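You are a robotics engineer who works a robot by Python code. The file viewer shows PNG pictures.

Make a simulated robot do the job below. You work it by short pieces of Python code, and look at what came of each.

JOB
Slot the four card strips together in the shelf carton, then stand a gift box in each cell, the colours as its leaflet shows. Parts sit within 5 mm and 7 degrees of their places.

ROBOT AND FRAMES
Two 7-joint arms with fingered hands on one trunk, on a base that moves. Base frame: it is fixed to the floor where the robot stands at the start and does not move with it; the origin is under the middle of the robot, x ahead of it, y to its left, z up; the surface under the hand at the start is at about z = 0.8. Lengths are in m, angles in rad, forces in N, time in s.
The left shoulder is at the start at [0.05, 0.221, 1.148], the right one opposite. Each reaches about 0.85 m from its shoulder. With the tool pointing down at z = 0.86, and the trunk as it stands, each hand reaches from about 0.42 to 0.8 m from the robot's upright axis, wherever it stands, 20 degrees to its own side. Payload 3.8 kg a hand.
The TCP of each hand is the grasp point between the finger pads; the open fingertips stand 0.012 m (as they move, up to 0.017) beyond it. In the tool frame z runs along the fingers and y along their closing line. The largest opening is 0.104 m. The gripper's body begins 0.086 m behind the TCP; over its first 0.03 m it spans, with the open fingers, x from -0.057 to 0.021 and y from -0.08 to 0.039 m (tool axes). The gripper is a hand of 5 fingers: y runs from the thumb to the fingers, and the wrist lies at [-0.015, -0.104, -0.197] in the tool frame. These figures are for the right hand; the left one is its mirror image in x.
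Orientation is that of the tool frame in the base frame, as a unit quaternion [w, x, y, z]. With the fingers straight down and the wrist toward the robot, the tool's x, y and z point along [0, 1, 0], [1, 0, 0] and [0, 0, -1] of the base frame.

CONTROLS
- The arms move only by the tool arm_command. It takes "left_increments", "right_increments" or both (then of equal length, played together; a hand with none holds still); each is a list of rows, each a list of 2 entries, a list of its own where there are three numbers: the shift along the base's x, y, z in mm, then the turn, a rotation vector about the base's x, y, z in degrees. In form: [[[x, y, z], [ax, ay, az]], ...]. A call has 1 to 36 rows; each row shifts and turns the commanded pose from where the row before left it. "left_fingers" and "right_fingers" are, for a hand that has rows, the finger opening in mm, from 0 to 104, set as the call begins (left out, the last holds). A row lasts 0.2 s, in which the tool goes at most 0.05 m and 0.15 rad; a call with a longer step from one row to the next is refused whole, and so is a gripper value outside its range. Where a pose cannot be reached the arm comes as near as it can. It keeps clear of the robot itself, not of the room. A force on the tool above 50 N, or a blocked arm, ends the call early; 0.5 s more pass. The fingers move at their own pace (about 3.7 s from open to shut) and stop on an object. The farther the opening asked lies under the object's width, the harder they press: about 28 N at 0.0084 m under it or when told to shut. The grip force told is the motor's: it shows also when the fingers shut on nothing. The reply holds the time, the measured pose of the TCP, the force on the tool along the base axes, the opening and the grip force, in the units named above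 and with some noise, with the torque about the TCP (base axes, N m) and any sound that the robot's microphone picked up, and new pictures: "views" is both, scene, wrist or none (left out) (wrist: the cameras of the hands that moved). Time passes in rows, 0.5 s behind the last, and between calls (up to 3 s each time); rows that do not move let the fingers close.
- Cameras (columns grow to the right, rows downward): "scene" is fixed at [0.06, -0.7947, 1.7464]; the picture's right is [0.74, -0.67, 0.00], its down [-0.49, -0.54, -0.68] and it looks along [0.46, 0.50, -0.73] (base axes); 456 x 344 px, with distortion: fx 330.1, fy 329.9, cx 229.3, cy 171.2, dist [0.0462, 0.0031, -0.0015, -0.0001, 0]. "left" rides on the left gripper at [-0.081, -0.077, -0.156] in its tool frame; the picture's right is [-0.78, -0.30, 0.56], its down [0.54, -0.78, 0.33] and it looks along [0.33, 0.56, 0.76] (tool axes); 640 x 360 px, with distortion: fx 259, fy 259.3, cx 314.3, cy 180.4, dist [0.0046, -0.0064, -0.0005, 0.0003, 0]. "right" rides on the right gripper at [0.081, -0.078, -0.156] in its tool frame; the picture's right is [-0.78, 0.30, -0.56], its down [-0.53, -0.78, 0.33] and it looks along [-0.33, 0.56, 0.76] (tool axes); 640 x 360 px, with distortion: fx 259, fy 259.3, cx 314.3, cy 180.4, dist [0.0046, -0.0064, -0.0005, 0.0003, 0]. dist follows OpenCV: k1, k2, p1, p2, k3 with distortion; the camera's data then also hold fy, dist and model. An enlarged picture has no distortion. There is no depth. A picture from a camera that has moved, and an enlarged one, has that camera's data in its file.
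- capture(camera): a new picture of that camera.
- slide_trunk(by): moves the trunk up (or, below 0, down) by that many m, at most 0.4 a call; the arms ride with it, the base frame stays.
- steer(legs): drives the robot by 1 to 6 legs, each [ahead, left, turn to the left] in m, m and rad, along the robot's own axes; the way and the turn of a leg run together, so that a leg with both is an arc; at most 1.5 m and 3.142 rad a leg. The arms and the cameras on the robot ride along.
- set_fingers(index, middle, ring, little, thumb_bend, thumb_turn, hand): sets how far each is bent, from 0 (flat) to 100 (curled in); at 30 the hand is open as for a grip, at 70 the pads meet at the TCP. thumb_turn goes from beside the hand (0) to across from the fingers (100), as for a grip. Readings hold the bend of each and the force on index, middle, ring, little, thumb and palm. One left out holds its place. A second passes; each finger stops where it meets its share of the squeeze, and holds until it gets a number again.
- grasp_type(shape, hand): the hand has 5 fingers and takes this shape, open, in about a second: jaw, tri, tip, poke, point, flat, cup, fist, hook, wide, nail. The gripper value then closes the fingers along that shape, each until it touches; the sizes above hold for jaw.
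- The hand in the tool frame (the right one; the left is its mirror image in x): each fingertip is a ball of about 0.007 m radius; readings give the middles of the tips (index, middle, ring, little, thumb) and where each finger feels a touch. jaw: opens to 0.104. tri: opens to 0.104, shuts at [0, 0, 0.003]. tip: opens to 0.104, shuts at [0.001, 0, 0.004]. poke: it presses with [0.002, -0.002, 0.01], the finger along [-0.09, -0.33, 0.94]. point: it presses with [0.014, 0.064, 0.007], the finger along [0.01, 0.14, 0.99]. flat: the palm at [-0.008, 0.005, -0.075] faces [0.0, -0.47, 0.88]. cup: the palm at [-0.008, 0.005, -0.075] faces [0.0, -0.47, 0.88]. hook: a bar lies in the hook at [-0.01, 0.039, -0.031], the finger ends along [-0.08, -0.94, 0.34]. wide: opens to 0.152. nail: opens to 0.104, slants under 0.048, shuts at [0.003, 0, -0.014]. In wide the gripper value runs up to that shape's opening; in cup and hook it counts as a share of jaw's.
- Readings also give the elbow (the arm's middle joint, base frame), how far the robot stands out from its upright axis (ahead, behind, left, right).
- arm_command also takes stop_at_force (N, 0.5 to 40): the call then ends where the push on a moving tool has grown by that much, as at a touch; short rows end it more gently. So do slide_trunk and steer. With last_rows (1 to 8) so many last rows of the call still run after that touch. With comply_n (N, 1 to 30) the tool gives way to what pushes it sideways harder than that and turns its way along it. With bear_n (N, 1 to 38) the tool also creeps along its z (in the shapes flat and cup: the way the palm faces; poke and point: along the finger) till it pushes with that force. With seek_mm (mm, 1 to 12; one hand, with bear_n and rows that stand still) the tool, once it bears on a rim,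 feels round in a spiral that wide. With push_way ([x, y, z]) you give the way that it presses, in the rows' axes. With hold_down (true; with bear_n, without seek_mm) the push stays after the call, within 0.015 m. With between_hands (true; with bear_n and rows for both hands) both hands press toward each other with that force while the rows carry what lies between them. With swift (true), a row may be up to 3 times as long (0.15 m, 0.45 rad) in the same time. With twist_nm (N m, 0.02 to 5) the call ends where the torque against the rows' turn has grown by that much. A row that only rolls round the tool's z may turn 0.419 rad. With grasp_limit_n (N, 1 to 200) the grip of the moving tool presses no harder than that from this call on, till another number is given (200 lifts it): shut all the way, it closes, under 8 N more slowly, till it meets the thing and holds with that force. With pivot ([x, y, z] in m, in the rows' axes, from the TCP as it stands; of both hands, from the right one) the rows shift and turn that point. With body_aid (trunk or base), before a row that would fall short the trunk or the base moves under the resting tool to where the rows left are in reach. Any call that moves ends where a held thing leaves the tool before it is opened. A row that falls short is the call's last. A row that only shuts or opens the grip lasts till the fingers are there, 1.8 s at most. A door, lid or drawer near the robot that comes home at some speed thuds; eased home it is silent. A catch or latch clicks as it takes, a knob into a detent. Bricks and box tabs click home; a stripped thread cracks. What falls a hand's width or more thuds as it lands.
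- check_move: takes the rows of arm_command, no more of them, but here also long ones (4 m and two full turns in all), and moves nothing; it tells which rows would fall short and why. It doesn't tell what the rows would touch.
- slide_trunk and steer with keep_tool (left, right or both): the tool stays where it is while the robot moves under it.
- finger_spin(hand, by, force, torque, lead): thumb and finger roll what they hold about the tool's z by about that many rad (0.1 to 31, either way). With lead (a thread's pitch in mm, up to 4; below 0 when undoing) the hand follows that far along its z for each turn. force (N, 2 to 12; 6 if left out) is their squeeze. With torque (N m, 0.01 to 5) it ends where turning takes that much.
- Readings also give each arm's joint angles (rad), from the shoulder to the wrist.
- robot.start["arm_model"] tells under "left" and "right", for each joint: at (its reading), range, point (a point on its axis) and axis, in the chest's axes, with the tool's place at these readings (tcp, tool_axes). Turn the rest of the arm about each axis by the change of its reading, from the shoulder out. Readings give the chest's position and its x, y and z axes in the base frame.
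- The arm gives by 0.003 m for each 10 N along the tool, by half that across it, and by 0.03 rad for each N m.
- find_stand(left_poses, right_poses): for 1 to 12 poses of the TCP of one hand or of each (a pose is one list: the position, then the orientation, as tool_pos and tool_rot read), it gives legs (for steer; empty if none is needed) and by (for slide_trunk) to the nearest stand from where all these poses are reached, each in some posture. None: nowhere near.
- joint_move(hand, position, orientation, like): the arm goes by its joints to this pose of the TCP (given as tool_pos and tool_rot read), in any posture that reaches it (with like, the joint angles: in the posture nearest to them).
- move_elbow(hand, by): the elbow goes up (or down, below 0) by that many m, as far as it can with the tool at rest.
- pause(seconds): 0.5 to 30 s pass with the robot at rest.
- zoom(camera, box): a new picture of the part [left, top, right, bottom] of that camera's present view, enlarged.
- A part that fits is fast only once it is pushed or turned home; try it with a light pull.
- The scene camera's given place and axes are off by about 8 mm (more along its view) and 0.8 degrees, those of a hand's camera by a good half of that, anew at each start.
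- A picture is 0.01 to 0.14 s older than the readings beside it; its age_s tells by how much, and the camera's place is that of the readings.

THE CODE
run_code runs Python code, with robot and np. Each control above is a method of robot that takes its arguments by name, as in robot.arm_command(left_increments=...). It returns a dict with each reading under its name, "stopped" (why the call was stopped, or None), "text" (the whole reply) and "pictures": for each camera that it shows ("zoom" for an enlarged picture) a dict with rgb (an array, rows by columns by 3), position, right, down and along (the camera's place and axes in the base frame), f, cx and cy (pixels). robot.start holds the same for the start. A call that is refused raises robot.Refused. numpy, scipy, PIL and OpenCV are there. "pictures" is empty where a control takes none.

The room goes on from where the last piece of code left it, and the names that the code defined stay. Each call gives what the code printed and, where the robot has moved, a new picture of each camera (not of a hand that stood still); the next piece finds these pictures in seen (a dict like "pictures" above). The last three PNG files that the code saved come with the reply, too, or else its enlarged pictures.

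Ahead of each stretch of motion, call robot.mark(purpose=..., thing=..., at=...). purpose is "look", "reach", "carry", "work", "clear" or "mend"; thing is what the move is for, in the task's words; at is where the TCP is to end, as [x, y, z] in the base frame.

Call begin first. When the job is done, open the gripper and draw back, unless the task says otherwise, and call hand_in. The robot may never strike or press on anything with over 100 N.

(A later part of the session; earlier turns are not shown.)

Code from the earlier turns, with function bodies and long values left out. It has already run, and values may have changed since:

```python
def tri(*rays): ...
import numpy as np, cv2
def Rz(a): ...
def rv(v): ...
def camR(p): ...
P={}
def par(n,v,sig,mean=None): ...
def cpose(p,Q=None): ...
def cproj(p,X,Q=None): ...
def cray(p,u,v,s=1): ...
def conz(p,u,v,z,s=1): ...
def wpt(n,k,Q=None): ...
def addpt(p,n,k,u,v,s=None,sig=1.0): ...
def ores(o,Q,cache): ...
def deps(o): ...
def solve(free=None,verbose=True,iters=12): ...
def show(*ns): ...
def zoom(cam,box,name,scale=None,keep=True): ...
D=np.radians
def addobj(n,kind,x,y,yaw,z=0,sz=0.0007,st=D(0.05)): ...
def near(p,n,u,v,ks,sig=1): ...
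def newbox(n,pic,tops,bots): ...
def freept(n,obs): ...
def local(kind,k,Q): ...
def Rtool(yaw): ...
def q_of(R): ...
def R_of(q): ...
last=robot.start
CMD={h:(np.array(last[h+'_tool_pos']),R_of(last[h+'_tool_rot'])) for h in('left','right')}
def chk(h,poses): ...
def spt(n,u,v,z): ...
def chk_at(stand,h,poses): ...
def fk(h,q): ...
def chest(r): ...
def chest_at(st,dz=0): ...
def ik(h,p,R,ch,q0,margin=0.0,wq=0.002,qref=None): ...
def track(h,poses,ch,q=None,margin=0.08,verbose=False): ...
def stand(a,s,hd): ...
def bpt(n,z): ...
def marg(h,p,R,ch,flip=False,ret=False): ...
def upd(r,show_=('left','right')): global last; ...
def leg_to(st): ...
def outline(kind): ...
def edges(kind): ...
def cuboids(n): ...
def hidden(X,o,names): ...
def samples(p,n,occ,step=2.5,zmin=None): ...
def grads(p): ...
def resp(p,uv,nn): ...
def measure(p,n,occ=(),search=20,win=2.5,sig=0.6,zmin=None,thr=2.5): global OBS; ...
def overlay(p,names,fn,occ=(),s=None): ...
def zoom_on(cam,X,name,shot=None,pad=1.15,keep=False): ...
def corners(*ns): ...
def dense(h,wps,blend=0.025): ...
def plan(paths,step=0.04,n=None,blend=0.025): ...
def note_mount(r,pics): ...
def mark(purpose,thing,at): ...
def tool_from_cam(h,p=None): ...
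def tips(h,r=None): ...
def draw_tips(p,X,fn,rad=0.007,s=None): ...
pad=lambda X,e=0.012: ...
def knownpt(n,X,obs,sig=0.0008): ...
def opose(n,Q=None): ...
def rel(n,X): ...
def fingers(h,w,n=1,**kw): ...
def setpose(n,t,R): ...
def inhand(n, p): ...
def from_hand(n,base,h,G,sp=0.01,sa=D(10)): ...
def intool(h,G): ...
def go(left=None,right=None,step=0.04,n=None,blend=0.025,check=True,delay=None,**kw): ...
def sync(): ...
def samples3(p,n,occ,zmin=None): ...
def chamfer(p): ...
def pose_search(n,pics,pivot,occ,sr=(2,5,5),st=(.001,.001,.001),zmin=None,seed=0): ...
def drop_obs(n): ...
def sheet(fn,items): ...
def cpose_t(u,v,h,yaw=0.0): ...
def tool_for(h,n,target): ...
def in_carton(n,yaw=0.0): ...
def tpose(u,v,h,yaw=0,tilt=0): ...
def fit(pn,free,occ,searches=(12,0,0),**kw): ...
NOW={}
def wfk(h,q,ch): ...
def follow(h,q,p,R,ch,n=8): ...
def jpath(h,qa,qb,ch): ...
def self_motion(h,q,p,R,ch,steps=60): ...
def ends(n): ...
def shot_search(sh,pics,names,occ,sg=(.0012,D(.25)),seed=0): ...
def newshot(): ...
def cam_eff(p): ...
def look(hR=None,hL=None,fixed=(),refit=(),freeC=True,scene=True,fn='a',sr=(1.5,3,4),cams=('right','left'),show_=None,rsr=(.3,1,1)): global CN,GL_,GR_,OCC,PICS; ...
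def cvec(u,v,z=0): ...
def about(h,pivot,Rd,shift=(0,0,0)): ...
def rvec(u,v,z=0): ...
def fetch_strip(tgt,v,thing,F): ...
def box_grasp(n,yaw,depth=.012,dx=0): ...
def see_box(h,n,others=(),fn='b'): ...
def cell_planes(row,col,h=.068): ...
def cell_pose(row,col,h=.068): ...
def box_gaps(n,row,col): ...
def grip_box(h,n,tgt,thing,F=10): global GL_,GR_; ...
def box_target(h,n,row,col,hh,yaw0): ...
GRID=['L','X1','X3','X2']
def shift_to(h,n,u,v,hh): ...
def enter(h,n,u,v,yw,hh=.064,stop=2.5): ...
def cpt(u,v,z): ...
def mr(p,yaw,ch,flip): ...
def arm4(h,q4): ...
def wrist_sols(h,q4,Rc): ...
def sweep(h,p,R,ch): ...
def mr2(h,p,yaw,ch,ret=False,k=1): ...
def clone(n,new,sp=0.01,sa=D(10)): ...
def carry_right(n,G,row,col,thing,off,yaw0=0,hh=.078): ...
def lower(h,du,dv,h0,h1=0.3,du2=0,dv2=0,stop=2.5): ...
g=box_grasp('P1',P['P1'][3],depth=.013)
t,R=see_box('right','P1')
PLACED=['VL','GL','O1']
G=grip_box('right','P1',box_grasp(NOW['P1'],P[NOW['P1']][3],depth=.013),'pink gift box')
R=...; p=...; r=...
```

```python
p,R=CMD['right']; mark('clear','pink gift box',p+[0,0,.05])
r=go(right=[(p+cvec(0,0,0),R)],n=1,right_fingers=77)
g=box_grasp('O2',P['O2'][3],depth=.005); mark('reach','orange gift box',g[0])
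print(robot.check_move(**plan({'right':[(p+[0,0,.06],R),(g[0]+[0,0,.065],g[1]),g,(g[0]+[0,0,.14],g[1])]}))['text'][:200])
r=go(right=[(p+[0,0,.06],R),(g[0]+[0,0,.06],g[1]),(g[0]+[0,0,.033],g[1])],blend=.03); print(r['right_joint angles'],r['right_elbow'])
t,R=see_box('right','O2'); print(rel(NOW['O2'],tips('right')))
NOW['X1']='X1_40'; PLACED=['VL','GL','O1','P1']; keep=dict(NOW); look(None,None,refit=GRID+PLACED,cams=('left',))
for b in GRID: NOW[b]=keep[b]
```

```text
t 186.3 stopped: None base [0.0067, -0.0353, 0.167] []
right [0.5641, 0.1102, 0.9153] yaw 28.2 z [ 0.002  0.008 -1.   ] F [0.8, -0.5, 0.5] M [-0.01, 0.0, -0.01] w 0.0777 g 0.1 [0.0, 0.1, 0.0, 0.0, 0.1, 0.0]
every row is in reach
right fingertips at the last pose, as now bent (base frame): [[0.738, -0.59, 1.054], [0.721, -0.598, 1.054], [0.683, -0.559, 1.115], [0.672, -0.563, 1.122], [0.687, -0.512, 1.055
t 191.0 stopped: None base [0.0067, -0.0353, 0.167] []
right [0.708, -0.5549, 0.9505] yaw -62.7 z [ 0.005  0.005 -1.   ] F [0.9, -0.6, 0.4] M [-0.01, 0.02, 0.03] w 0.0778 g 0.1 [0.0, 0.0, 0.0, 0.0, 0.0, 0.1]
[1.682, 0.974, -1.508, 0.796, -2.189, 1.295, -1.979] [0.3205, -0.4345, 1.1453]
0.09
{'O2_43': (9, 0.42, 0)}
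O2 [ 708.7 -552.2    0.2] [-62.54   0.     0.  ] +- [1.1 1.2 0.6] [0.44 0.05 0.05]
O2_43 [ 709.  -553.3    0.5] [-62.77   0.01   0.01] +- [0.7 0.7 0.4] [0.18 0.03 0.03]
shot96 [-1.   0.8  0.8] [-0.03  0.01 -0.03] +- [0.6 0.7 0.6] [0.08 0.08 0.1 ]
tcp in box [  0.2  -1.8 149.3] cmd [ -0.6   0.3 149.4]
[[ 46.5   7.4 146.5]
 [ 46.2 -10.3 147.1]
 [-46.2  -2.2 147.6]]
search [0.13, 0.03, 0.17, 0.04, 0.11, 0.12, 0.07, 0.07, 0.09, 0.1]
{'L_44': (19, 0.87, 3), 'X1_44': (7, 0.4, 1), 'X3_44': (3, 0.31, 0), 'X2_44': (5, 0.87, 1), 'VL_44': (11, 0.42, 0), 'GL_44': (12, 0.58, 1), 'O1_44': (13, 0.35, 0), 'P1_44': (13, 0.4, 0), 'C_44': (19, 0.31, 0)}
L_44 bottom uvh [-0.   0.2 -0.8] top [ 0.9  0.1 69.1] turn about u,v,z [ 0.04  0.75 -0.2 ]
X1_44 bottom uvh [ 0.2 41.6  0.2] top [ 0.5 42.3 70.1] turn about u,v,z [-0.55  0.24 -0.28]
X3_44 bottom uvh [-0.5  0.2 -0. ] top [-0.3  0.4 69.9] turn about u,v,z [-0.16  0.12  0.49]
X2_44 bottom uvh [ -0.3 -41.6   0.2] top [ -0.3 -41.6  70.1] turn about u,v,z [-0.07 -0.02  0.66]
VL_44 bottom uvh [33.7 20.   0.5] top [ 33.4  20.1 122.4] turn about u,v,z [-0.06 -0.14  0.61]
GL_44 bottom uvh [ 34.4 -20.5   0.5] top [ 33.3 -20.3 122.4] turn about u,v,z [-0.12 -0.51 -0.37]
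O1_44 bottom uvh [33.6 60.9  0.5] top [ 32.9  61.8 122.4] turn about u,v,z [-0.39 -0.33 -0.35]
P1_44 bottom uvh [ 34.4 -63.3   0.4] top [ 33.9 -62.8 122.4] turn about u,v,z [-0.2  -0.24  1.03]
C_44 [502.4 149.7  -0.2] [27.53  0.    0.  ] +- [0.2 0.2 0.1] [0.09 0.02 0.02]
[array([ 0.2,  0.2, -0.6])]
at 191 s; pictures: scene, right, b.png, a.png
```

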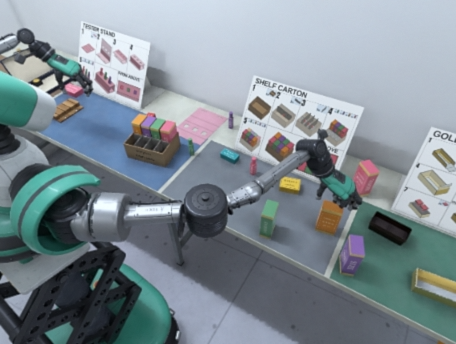

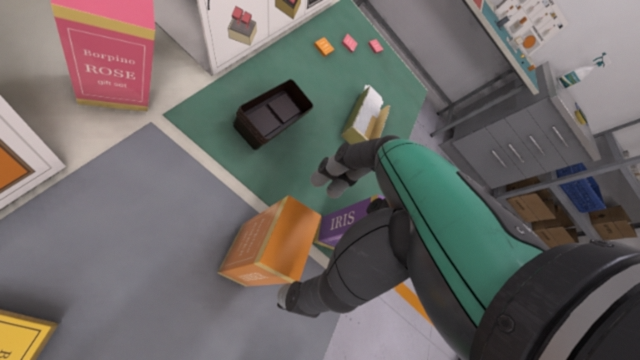

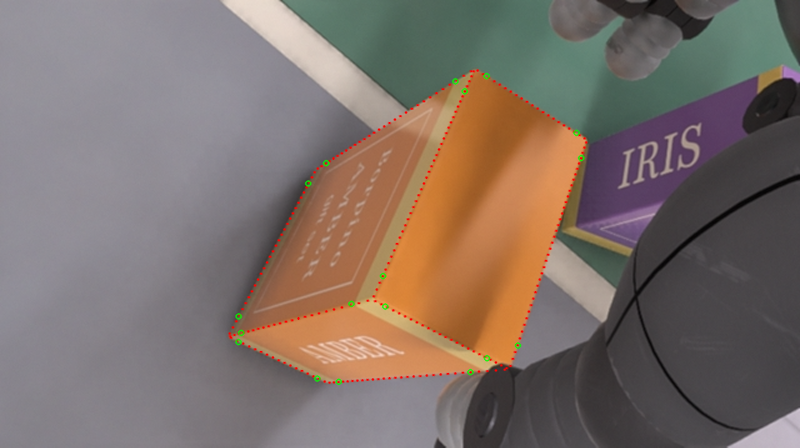

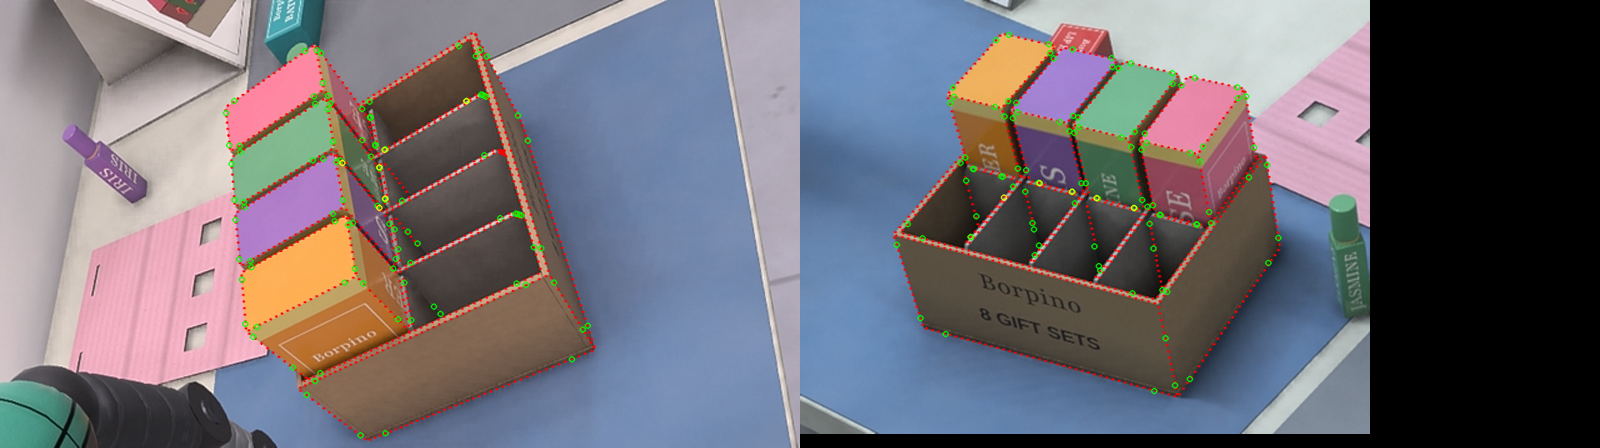

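```python
a=zoom_on('right',corners('P2'),'p2a','shot96',pad=1.2); b=zoom_on('scene',corners('P2'),'p2b',pad=1.2)
fit([(a,['P2']),(b,['P2'])],['P2','shot96',NOW['O2']],['P2'],(5,0,0)); show('P2',NOW['O2'])
NOW['L']='L_41'
CMD['right']=(t,R)
G=grip_box('right','O2',box_grasp(NOW['O2'],P[NOW['O2']][3],depth=.0045),'orange gift box')
carry_right('O2',G,-1,3,'orange gift box',(0,0))
look('O2',None,refit=GRID+PLACED,show_=[0,1,2,4],sr=(2,2,3)); cell_pose(-1,3); box_gaps(NOW['O2'],-1,3); print(rel(NOW['O2'],tips('right')))
```

```text
{'P2': (13, 0.75, 0)}
P2 [ 940.4 -535.2   -0.7] [63.42 -0.01 -0.02] +- [0.4 0.2 0.4] [0.16 0.04 0.04]
O2_43 [ 708.5 -552.6    0.6] [-62.74   0.     0.01] +- [0.4 0.4 0.3] [0.17 0.03 0.03]
t 192.3 stopped: None base [0.0067, -0.0353, 0.167] []
right [0.7084, -0.553, 0.919] yaw -62.6 z [ 0.  0. -1.] F [0.7, 0.0, 0.0] M [0.02, 0.02, -0.01] w 0.0778 g 0.0 [0.0, 0.0, 0.0, 0.0, 0.0, 0.0]
t 194.0 stopped: None base [0.0067, -0.0353, 0.167] []
right [0.7084, -0.5533, 0.9191] yaw -62.6 z [ 0.  0. -1.] F [-1.2, 0.2, -0.6] M [0.01, -0.01, 0.03] w 0.0561 g 10.0 [4.6, 4.5, 0.0, 0.1, 9.1, 0.0]
[[0.0094, 0.0343, 0.004], [-0.0076, 0.0335, 0.0041], [-0.0251, -0.0069, -0.0604], [-0.0354, -0.0069, -0.067], [0.0002, -0.0374, 0.0027]]
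(array([  -0.7,   -0.3, -115.5]), array([ 0.07,  0.  , -0.13]))
cell -1 3 [-33.7 -63. ] -0.02 gaps [0.8 1.3 1.  1.5]
t 199.5 stopped: None base [0.0067, -0.0353, 0.167] []
right [0.5027, 0.0798, 0.9999] yaw 27.5 z [ 0.005  0.001 -1.   ] F [0.3, -0.3, -0.8] M [-0.03, 0.01, 0.04] w 0.0561 g 10.1 [4.6, 4.7, 0.0, 0.0, 9.3, 0.0]
[[0.0094, 0.0343, 0.004], [-0.0093, 0.0334, 0.0041], [-0.0252, -0.0037, -0.065], [-0.0367, -0.0057, -0.0705], [0.0002, -0.0374, 0.0027]] [1.763, 0.482, -1.492, 1.864, -2.07, 1.349, -2.028]
search [0.26, 0.04, 0.03, 0.28, 0.12, 0.14, 0.1, 0.12, 0.17, 0.12, 0.14, 0.33]
{'O2_45': (37, 0.75, 0), 'L_45': (31, 0.38, 1), 'X1_45': (10, 0.51, 0), 'X3_45': (16, 0.46, 1), 'X2_45': (14, 0.35, 1), 'VL_45': (18, 0.83, 0), 'GL_45': (20, 0.42, 0), 'O1_45': (21, 0.47, 0), 'P1_45': (18, 0.51, 1), 'C_45': (30, 0.32, 0)}
right in hand (array([  -0.5,   -2.1, -117.3]), array([-1.09, -1.  , -0.59]))
O2_45 bottom uvh [-32.1 -64.   77.3] top [-34.8 -61.6 199.2] turn about u,v,z [-1.11 -1.27 -0.4 ]
L_45 bottom uvh [ 0.2  0.3 -0.6] top [ 0.3  0.  69.3] turn about u,v,z [ 0.25  0.11 -0.64]
X1_45 bottom uvh [-0.1 42.7  0.1] top [-0.1 42.  70. ] turn about u,v,z [ 0.52 -0.02 -0.45]
X3_45 bottom uvh [-0.6  0.2  0.1] top [-0.1  0.2 70. ] turn about u,v,z [0.01 0.4  0.59]
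X2_45 bottom uvh [ -0.1 -41.3   0.1] top [ -0.3 -41.4  70. ] turn about u,v,z [ 0.11 -0.14  0.79]
VL_45 bottom uvh [34.5 20.   0.8] top [ 33.2  20.2 122.7] turn about u,v,z [-0.11 -0.59  0.7 ]
GL_45 bottom uvh [ 34.  -20.6   0.7] top [ 33.3 -20.2 122.6] turn about u,v,z [-0.2  -0.32  0.15]
O1_45 bottom uvh [33.7 61.3  0.6] top [ 33.   61.9 122.5] turn about u,v,z [-0.31 -0.33 -0.36]
P1_45 bottom uvh [ 34.4 -63.2   0.6] top [ 34.4 -62.6 122.5] turn about u,v,z [-0.27 -0.02  0.69]
C_45 [502.4 149.5  -0.2] [27.52  0.    0.  ] +- [0.2 0.2 0.1] [0.07 0.02 0.02]
[array([-1.6, -0.8, -0.7]), array([ 0.2,  0.3, -1.4])]
cell -1 3 [-33.4 -62.9] 0.13 gaps [1.1 1.4 1.3 1.6]
bottom h [77.6 78.3 76.3 77. ] gaps {'L': -0.1, 'X2': 2.2, 'wall': 2.5, 'rwall': 0.4}
[[ 36.7   7.7 112.9]
 [ 36.  -11.  112.4]
 [-34.8  -2.1 115.2]]
at 200 s; pictures: scene, right, a.png
```

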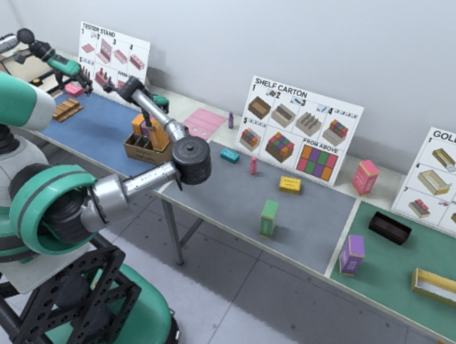

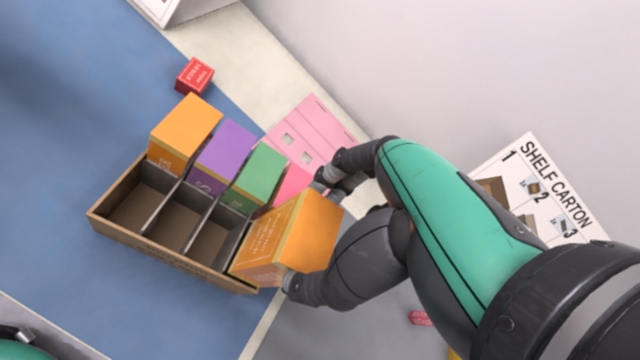

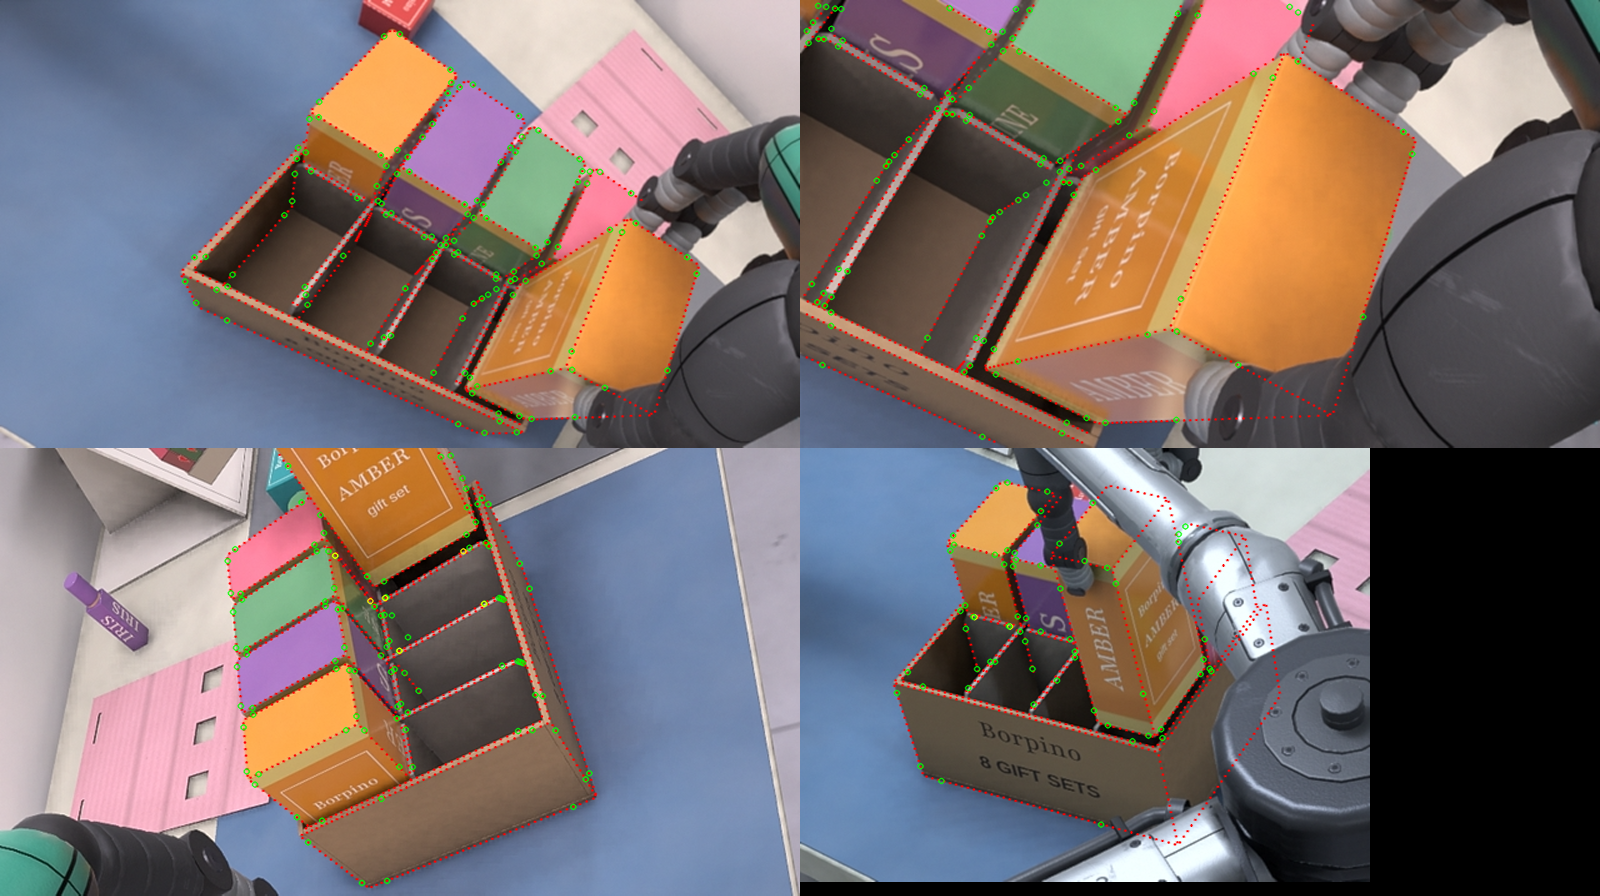

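```python
r=enter('right',NOW['O2'],-.0334,-.0628,0.1)
if r['stopped'] is None:
    p,R=CMD['right']; r=go(right=[(p+cvec(0,0,-46),R)],step=.005,stop_at_force=2.5)
look('O2',None,refit=GRID+PLACED,show_=[0,3],sr=(1,1,1),scene=False); box_gaps(NOW['O2'],-1,3); print(rel(NOW['P1'],tips('right')))
```

```text
t 201.4 stopped: stopped in row 7 (right hand): the force on the tool changed by as much as was asked; the commanded pose now lies on the row's line, as far along as the tool got base [0.0067, -0.0353, 0.167] []
right [0.504, 0.0785, 0.9943] yaw 28.0 z [-0.023  0.004 -1.   ] F [0.8, 0.3, 1.6] M [-0.03, 0.02, 0.0] w 0.0556 g 10.3 [4.6, 4.6, 0.1, 0.1, 9.2, 0.0]
search [0.18, 0.05, 0.05, 0.22, 0.13, 0.11, 0.11, 0.12, 0.11, 0.13, 0.08, 0.26]
{'O2_46': (30, 0.8, 0), 'L_46': (23, 0.23, 0), 'X1_46': (9, 0.61, 0), 'X3_46': (13, 0.29, 0), 'X2_46': (14, 0.41, 1), 'VL_46': (14, 0.35, 0), 'GL_46': (20, 0.57, 0), 'O1_46': (14, 0.49, 0), 'P1_46': (15, 0.65, 1), 'C_46': (25, 0.43, 0)}
right in hand (array([  -0.9,   -2.8, -117.4]), array([-1.14, -0.67,  0.57]))
O2_46 bottom uvh [-34.4 -64.7  71.4] top [-34.1 -64.  193.3] turn about u,v,z [-0.32  0.14  1.02]
L_46 bottom uvh [0.2 0.2 0.3] top [-0.   0.  70.2] turn about u,v,z [ 0.19 -0.2  -0.73]
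X1_46 bottom uvh [ 0.4 41.6  0.3] top [ 0.3 42.  70.2] turn about u,v,z [-0.33 -0.13 -0.33]
X3_46 bottom uvh [-0.1  0.2 -0.2] top [-0.   0.2 69.7] turn about u,v,z [0.01 0.05 0.51]
X2_46 bottom uvh [ -0.3 -41.3  -0. ] top [ -0.3 -41.5  69.9] turn about u,v,z [0.09 0.   0.68]
VL_46 bottom uvh [34.5 19.4  0.9] top [ 33.4  20.4 122.8] turn about u,v,z [-0.49 -0.54  0.78]
GL_46 bottom uvh [ 33.8 -20.7   0.6] top [ 33.2 -20.2 122.5] turn about u,v,z [-0.26 -0.29  0.14]
O1_46 bottom uvh [33.7 61.2  0.7] top [ 32.9  62.  122.6] turn about u,v,z [-0.37 -0.4  -0.31]
P1_46 bottom uvh [ 34.4 -64.2   0.3] top [ 34.5 -62.9 122.2] turn about u,v,z [-0.63  0.04  0.55]
C_46 [503.  149.5  -0.2] [27.52 -0.    0.  ] +- [0.4 0.4 0.1] [0.09 0.02 0.02]
[array([ 0.7, -0.2, -0.6]), array([-0.2,  0.1, -0.8])]
bottom h [71.2 71.4 71.4 71.6] gaps {'L': 1.3, 'X2': 3.4, 'wall': -0.0, 'rwall': -0.7}
[[ -32.4    9.4  183. ]
 [ -33.4   -9.3  182.4]
 [-104.8   -1.9  184.7]]
at 201 s; pictures: scene, right, a.png
```

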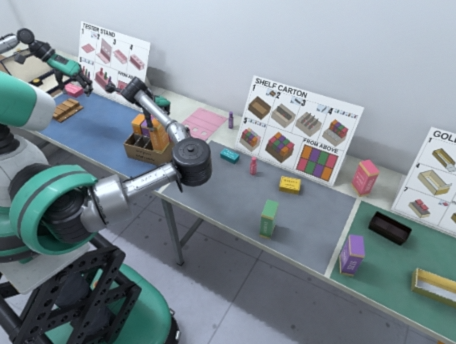

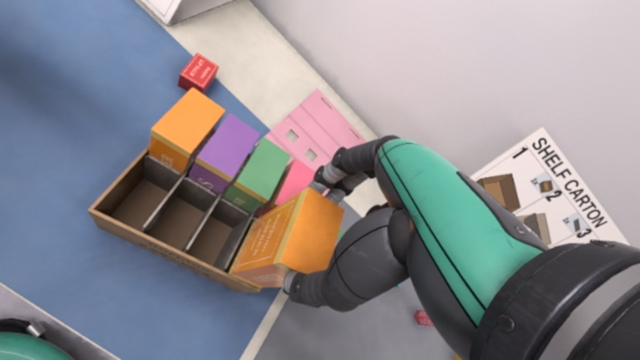

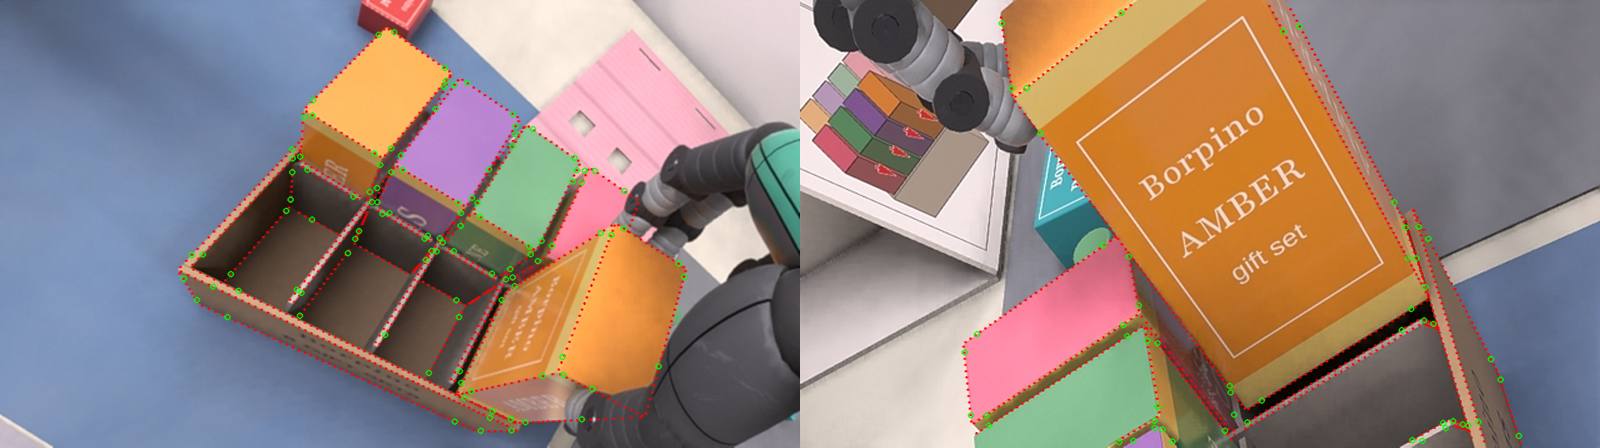

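```python
mark('mend','orange gift box',CMD['right'][0]+cvec(1,1.9,-53))
p,R=CMD['right']; r=go(right=[(p+cvec(0,0,2),R),(p+cvec(.9,1.8,2.5),Rz(D(-.6))@R)],n=3,blend=.001)
look('O2',None,refit=GRID+PLACED,show_=[0,3],sr=(1,1,1),scene=False); cell_pose(-1,3); box_gaps(NOW['O2'],-1,3)
```

```text
t 202.9 stopped: None base [0.0067, -0.0353, 0.167] []
right [0.5042, 0.0807, 0.9956] yaw 27.5 z [-0.025  0.006 -1.   ] F [0.5, 1.5, 0.5] M [0.02, -0.01, 0.0] w 0.0556 g 10.6 [4.7, 4.4, 0.1, 0.0, 9.2, 0.0]
search [0.26, 0.04, 0.05, 0.22, 0.14, 0.13, 0.07, 0.13, 0.07, 0.11, 0.08, 0.22]
{'O2_47': (30, 0.68, 0), 'L_47': (24, 0.21, 0), 'X1_47': (9, 0.47, 0), 'X3_47': (14, 0.31, 0), 'X2_47': (12, 0.78, 2), 'VL_47': (16, 0.59, 0), 'GL_47': (23, 0.79, 1), 'O1_47': (14, 0.33, 0), 'P1_47': (15, 0.78, 1), 'C_47': (26, 0.38, 0)}
right in hand (array([  -0.6,   -1.4, -117.6]), array([-0.45, -0.83,  0.19]))
O2_47 bottom uvh [-33.  -61.2  73. ] top [-33.  -62.  194.9] turn about u,v,z [0.38 0.01 0.15]
L_47 bottom uvh [0.3 0.1 0.1] top [ 0.1  0.2 70. ] turn about u,v,z [-0.03 -0.16 -0.75]
X1_47 bottom uvh [ 0.1 41.8 -0.1] top [ 0.4 42.1 69.8] turn about u,v,z [-0.24  0.27 -0.31]
X3_47 bottom uvh [-0.1  0.2 -0.2] top [ 0.   0.3 69.7] turn about u,v,z [-0.02  0.14  0.52]
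X2_47 bottom uvh [ -0.1 -41.3  -0.2] top [ -0.  -41.6  69.7] turn about u,v,z [0.2  0.05 0.63]
VL_47 bottom uvh [33.9 19.7  0.5] top [ 33.3  20.4 122.4] turn about u,v,z [-0.3  -0.31  0.67]
GL_47 bottom uvh [ 33.9 -20.6   0.1] top [ 33.4 -20.3 122.1] turn about u,v,z [-0.12 -0.25 -0.17]
O1_47 bottom uvh [33.5 61.3  0.6] top [ 32.9  62.  122.5] turn about u,v,z [-0.34 -0.29 -0.3 ]
P1_47 bottom uvh [ 35.  -64.8  -0.2] top [ 34.6 -63.1 121.7] turn about u,v,z [-0.83 -0.16  1.14]
C_47 [502.4 149.2  -0.2] [27.46  0.    0.  ] +- [0.4 0.4 0.1] [0.09 0.02 0.02]
[array([-0.2,  0.2,  0.1]), array([ 0.1,  0.1, -0.6])]
cell -1 3 [-33.6 -62.9] 0.03 gaps [0.9 1.4 1.1 1.6]
bottom h [73.1 72.8 73.1 72.8] gaps {'L': 0.3, 'X2': -0.2, 'wall': 1.6, 'rwall': 3.3}
at 203 s; pictures: scene, a.png
```

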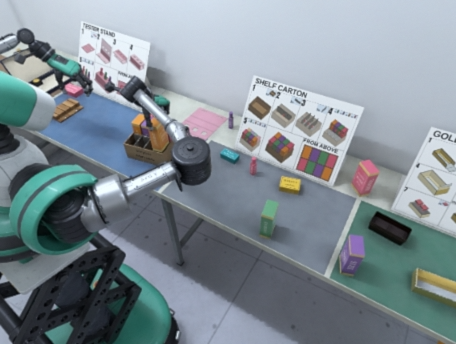

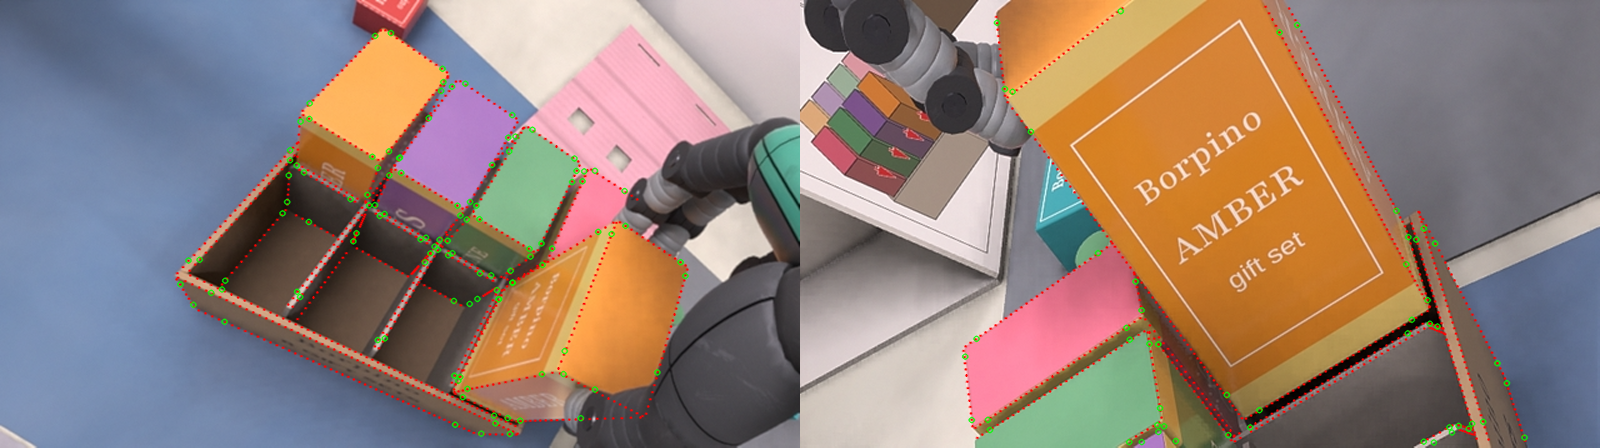

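```python
mark('carry','orange gift box',CMD['right'][0]+cvec(-.5,-1.3,-55))
r=lower('right',-.5,-1.3,73.0,h1=18)
NOW['P1']='P1_44'
look('O2',None,refit=GRID+PLACED,show_=[0,3],sr=(1,1,1),scene=False); box_gaps(NOW['O2'],-1,3); print(rel(NOW['P1'],tips('right')))
```

```text
t 204.4 stopped: None base [0.0067, -0.0353, 0.167] []
right [0.5046, 0.0787, 0.9869] yaw 27.5 z [-0.025  0.006 -1.   ] F [-0.6, 0.0, -0.5] M [0.03, -0.02, -0.01] w 0.0556 g 9.8 [4.8, 4.1, 0.0, 0.0, 9.1, 0.1]
t 206.9 stopped: None base [0.0067, -0.0353, 0.167] []
right [0.5028, 0.0771, 0.9394] yaw 27.5 z [-0.023  0.005 -1.   ] F [-0.7, -0.1, -1.0] M [-0.04, -0.03, -0.01] w 0.0556 g 9.6 [4.7, 4.6, 0.0, 0.1, 9.3, 0.1]
search [0.12, 0.04, 0.03, 0.3, 0.15, 0.1, 0.07, 0.12, 0.13, 0.15, 0.11, 0.4]
{'O2_48': (24, 0.95, 0), 'L_48': (25, 0.26, 0), 'X1_48': (13, 0.33, 0), 'X3_48': (15, 0.33, 1), 'X2_48': (12, 0.4, 1), 'VL_48': (17, 0.52, 0), 'GL_48': (21, 0.48, 0), 'O1_48': (15, 0.41, 0), 'P1_48': (14, 1.04, 1), 'C_48': (25, 0.21, 0)}
right in hand (array([  -0.6,   -1.7, -117.4]), array([-0.7 , -0.91, -0.19]))
O2_48 bottom uvh [-33.7 -63.2  18.5] top [-33.7 -63.3 140.5] turn about u,v,z [ 0.07 -0.01 -0.16]
L_48 bottom uvh [ 0.4  0.1 -0.2] top [ 0.2 -0.  69.7] turn about u,v,z [ 0.14 -0.09 -0.65]
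X1_48 bottom uvh [ 0.7 41.4  0.3] top [ 0.5 42.3 70.2] turn about u,v,z [-0.67 -0.2  -0.19]
X3_48 bottom uvh [-0.3  0.3  0.4] top [-0.5  0.3 70.2] turn about u,v,z [-0.03 -0.11  0.61]
X2_48 bottom uvh [ -0.5 -41.3   0.4] top [ -0.4 -41.3  70.3] turn about u,v,z [-0.04  0.06  0.56]
VL_48 bottom uvh [34.  19.5  0.8] top [ 33.3  20.5 122.7] turn about u,v,z [-0.51 -0.32  0.58]
GL_48 bottom uvh [ 34.  -21.2   0.8] top [ 33.2 -20.1 122.7] turn about u,v,z [-0.5  -0.4   0.12]
O1_48 bottom uvh [33.5 61.2  0.5] top [ 32.9  62.  122.5] turn about u,v,z [-0.38 -0.28 -0.24]
P1_48 bottom uvh [ 36.2 -62.8   0.7] top [ 34.3 -62.5 122.6] turn about u,v,z [-0.13 -0.89  0.97]
C_48 [503.4 149.   -0.2] [27.52  0.    0.  ] +- [0.4 0.4 0.1] [0.09 0.02 0.02]
[array([ 0.1, -0.5, -1. ]), array([ 0. , -0.1, -0.4])]
bottom h [18.6 18.5 18.6 18.5] gaps {'L': 1.5, 'X2': 1.9, 'wall': 0.9, 'rwall': 1.3}
[[ -31.3    9.1  130.1]
 [ -32.5   -9.6  129.7]
 [-103.8    1.2  132.8]]
at 207 s; pictures: scene, right, a.png
```

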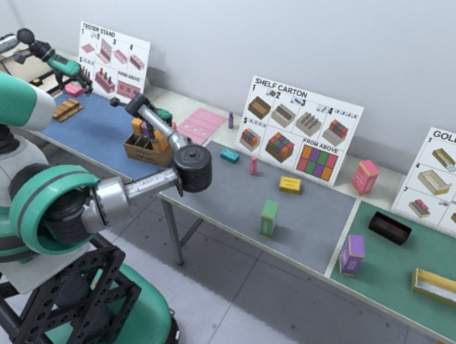

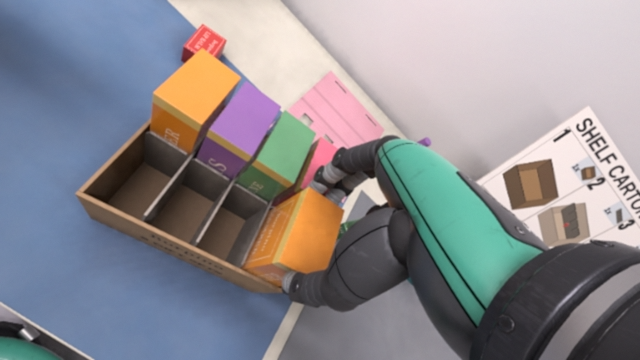

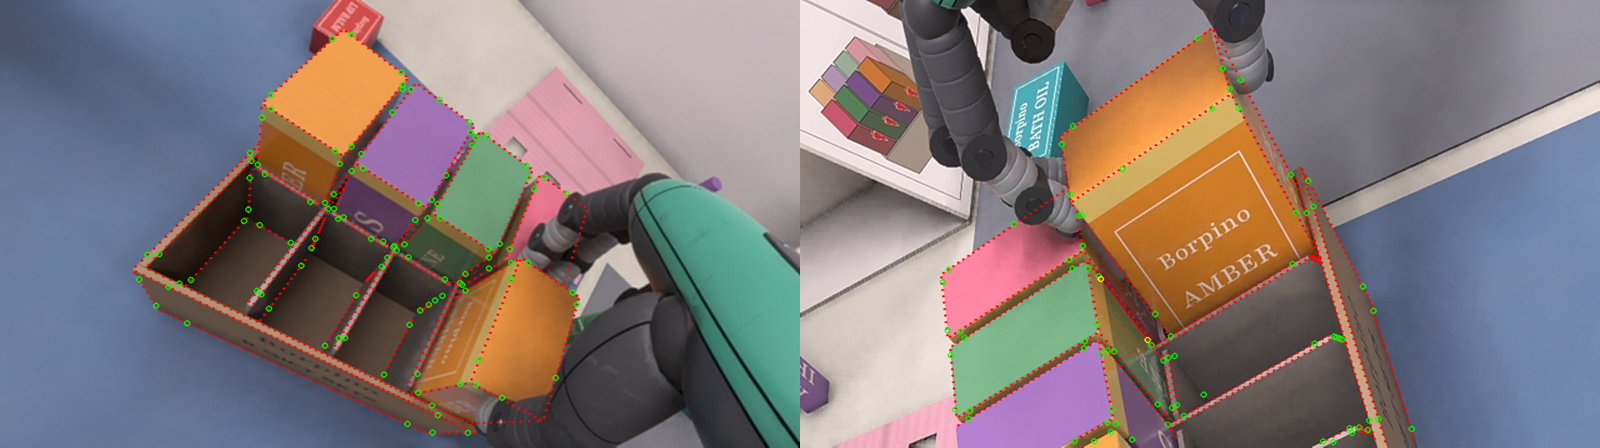

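```python
p,R=CMD['right']; mark('clear','orange gift box',p+[0,0,.04])
r=fingers('right',64,1); print(r['text'][-200:])
NOW['P1']='P1_44'; PLACED=['VL','GL','O1','P1','O2']
look(None,None,refit=GRID+PLACED,scene=False)
ch=chest(last); qa,e=ik('right',p+[0,0,.05],R,ch,np.array(last['right_joint angles']))
g=box_grasp('GR',P['GR'][3],depth=.0045); B=g[0]+[0,0,.07]
for q0_ in([.3,1.0,.2,1.7,1.2,-1.4,-.35],[.7,1.25,-.3,1.7,1.4,-1.2,-.35],[1.2,1.5,-.9,1.7,1.6,-1.0,-.35]):
    qb,e=ik('right',B,g[1],ch,np.array(q0_)); print(qa.round(2),qb.round(2),round(e,4),jpath('right',qa,qb,ch))
    T=[wfk('right',qa+(qb-qa)*s,ch) for s in np.linspace(0,1,25)]; print(np.array([t[0] for t in T[::4]]).round(2).tolist())
    print(chk('right',[(t[0],t[1]) for t in T]+[g,(B,Rz(D(25))@g[1])])['text'].split('\n')[0])
```

```text
t 208.0 stopped: None base [0.0067, -0.0353, 0.167] []
right [0.5031, 0.0772, 0.9395] yaw 27.5 z [-0.025  0.006 -1.   ] F [-0.7, -0.1, -0.6] M [-0.03, 0.02, 0.0] w 0.0658 g 0.1 [0.0, 0.0, 0.1, 0.0, 0.0, 0.0]
[[0.0088, 0.0392, 0.0034], [-0.009, 0.0392, 0.0036], [-0.0248, -0.0069, -0.0611], [-0.0365, -0.0073, -0.0662], [0.0001, -0.0406, 0.0034]]
[0.0067, -0.0353, 0.167]
stands out: [0.58, 0.337, 0.575, 0.389]
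chest position: [0.0184, -0.0356, 1.1546]
chest axes: [[0.9765, 0.1656, -0.1381], [-0.1672, 0.9859, -0.0001], [0.1362, 0.0232, 0.9904]]
search [0.13, 0.05, 0.04, 0.1, 0.14, 0.03, 0.03, 0.08, 0.09, 0.1, 0.37, 0.18]
{'L_49': (13, 0.32, 1), 'X1_49': (6, 0.59, 1), 'X3_49': (6, 0.21, 1), 'X2_49': (6, 0.29, 1), 'VL_49': (12, 0.45, 1), 'GL_49': (12, 0.35, 1), 'O1_49': (14, 0.27, 0), 'P1_49': (9, 0.96, 1), 'O2_49': (14, 0.48, 0), 'C_49': (16, 0.34, 0)}
L_49 bottom uvh [0.3 0.3 0.2] top [ 0.1  0.3 70.1] turn about u,v,z [-0.02 -0.15 -0.51]
X1_49 bottom uvh [-0.1 42.1  0.3] top [-0.1 42.4 70.2] turn about u,v,z [-0.25 -0.04 -0.47]
X3_49 bottom uvh [-0.9  0.6  0.2] top [-0.9  0.5 70.1] turn about u,v,z [ 0.08 -0.04  0.68]
X2_49 bottom uvh [ -0.8 -40.8   0.4] top [ -1.  -40.8  70.3] turn about u,v,z [ 0.03 -0.13 -0.92]
VL_49 bottom uvh [34.3 20.1  0.5] top [ 33.4  20.4 122.4] turn about u,v,z [-0.18 -0.43  0.44]
GL_49 bottom uvh [ 33.7 -21.2   0.5] top [ 33.2 -20.  122.4] turn about u,v,z [-0.54 -0.21 -0.24]
O1_49 bottom uvh [33.5 61.5  0.4] top [ 32.8  61.9 122.4] turn about u,v,z [-0.2  -0.29 -0.33]
P1_49 bottom uvh [ 35.6 -63.    0.2] top [ 34.1 -62.7 122.1] turn about u,v,z [-0.14 -0.68  1.17]
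O2_49 bottom uvh [-33.4 -62.3   0.3] top [-34.2 -60.9 122.2] turn about u,v,z [-0.65 -0.4  -0.47]
C_49 [503.3 148.9  -0.2] [27.57  0.    0.  ] +- [0.5 0.4 0.1] [0.11 0.02 0.02]
[array([ 0.1, -0.4, -0.7]), array([ 0.2, -0.3,  0. ])]
code36:11: RuntimeWarning: invalid value encountered in arccos
  return dict(dev=round(dev,3),sink=round(min(X[0,2],X[-1,2])-X[:,2].min(),3),zmin=round(X[:,2].min(),3),length=round(np.linalg.norm(np.diff(X,axis=0),axis=1).sum(),3),tilt=round(max(np.degrees(np.arccos(-t[1][2,2])) for t in T)))
[ 1.75  0.48 -1.49  1.84 -2.06  1.34 -2.04] [ 0.33  1.07  0.34  1.71  1.27 -1.51 -0.28] 0.0 {'dev': np.float64(0.362), 'sink': np.float64(0.0), 'zmin': np.float64(0.989), 'length': np.float64(1.252), 'tilt': 155}
[[0.5, 0.08, 0.99], [0.44, 0.16, 1.1], [0.53, 0.09, 1.28], [0.68, -0.12, 1.32], [0.75, -0.33, 1.19], [0.7, -0.43, 1.04], [0.56, -0.43, 0.99]]
every row is in reach
[ 1.75  0.48 -1.49  1.84 -2.06  1.34 -2.04] [ 0.27  1.15  0.33  1.71  1.35 -1.43 -0.25] 0.0 {'dev': np.float64(0.342), 'sink': np.float64(0.0), 'zmin': np.float64(0.989), 'length': np.float64(1.215), 'tilt': 152}
[[0.5, 0.08, 0.99], [0.44, 0.15, 1.1], [0.53, 0.08, 1.26], [0.69, -0.12, 1.29], [0.75, -0.33, 1.17], [0.69, -0.43, 1.03], [0.56, -0.43, 0.99]]
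every row is in reach
[ 1.75  0.48 -1.49  1.84 -2.06  1.34 -2.04] [ 1.17  1.65 -0.96  1.71  1.77 -1.01 -0.25] 0.0 {'dev': np.float64(0.28), 'sink': np.float64(0.0), 'zmin': np.float64(0.989), 'length': np.float64(1.02), 'tilt': 132}
[[0.5, 0.08, 0.99], [0.45, 0.11, 1.04], [0.52, 0.08, 1.16], [0.67, -0.07, 1.22], [0.75, -0.27, 1.15], [0.69, -0.4, 1.04], [0.56, -0.43, 0.99]]
every row is in reach
at 208 s; pictures: scene, right, a.png
```

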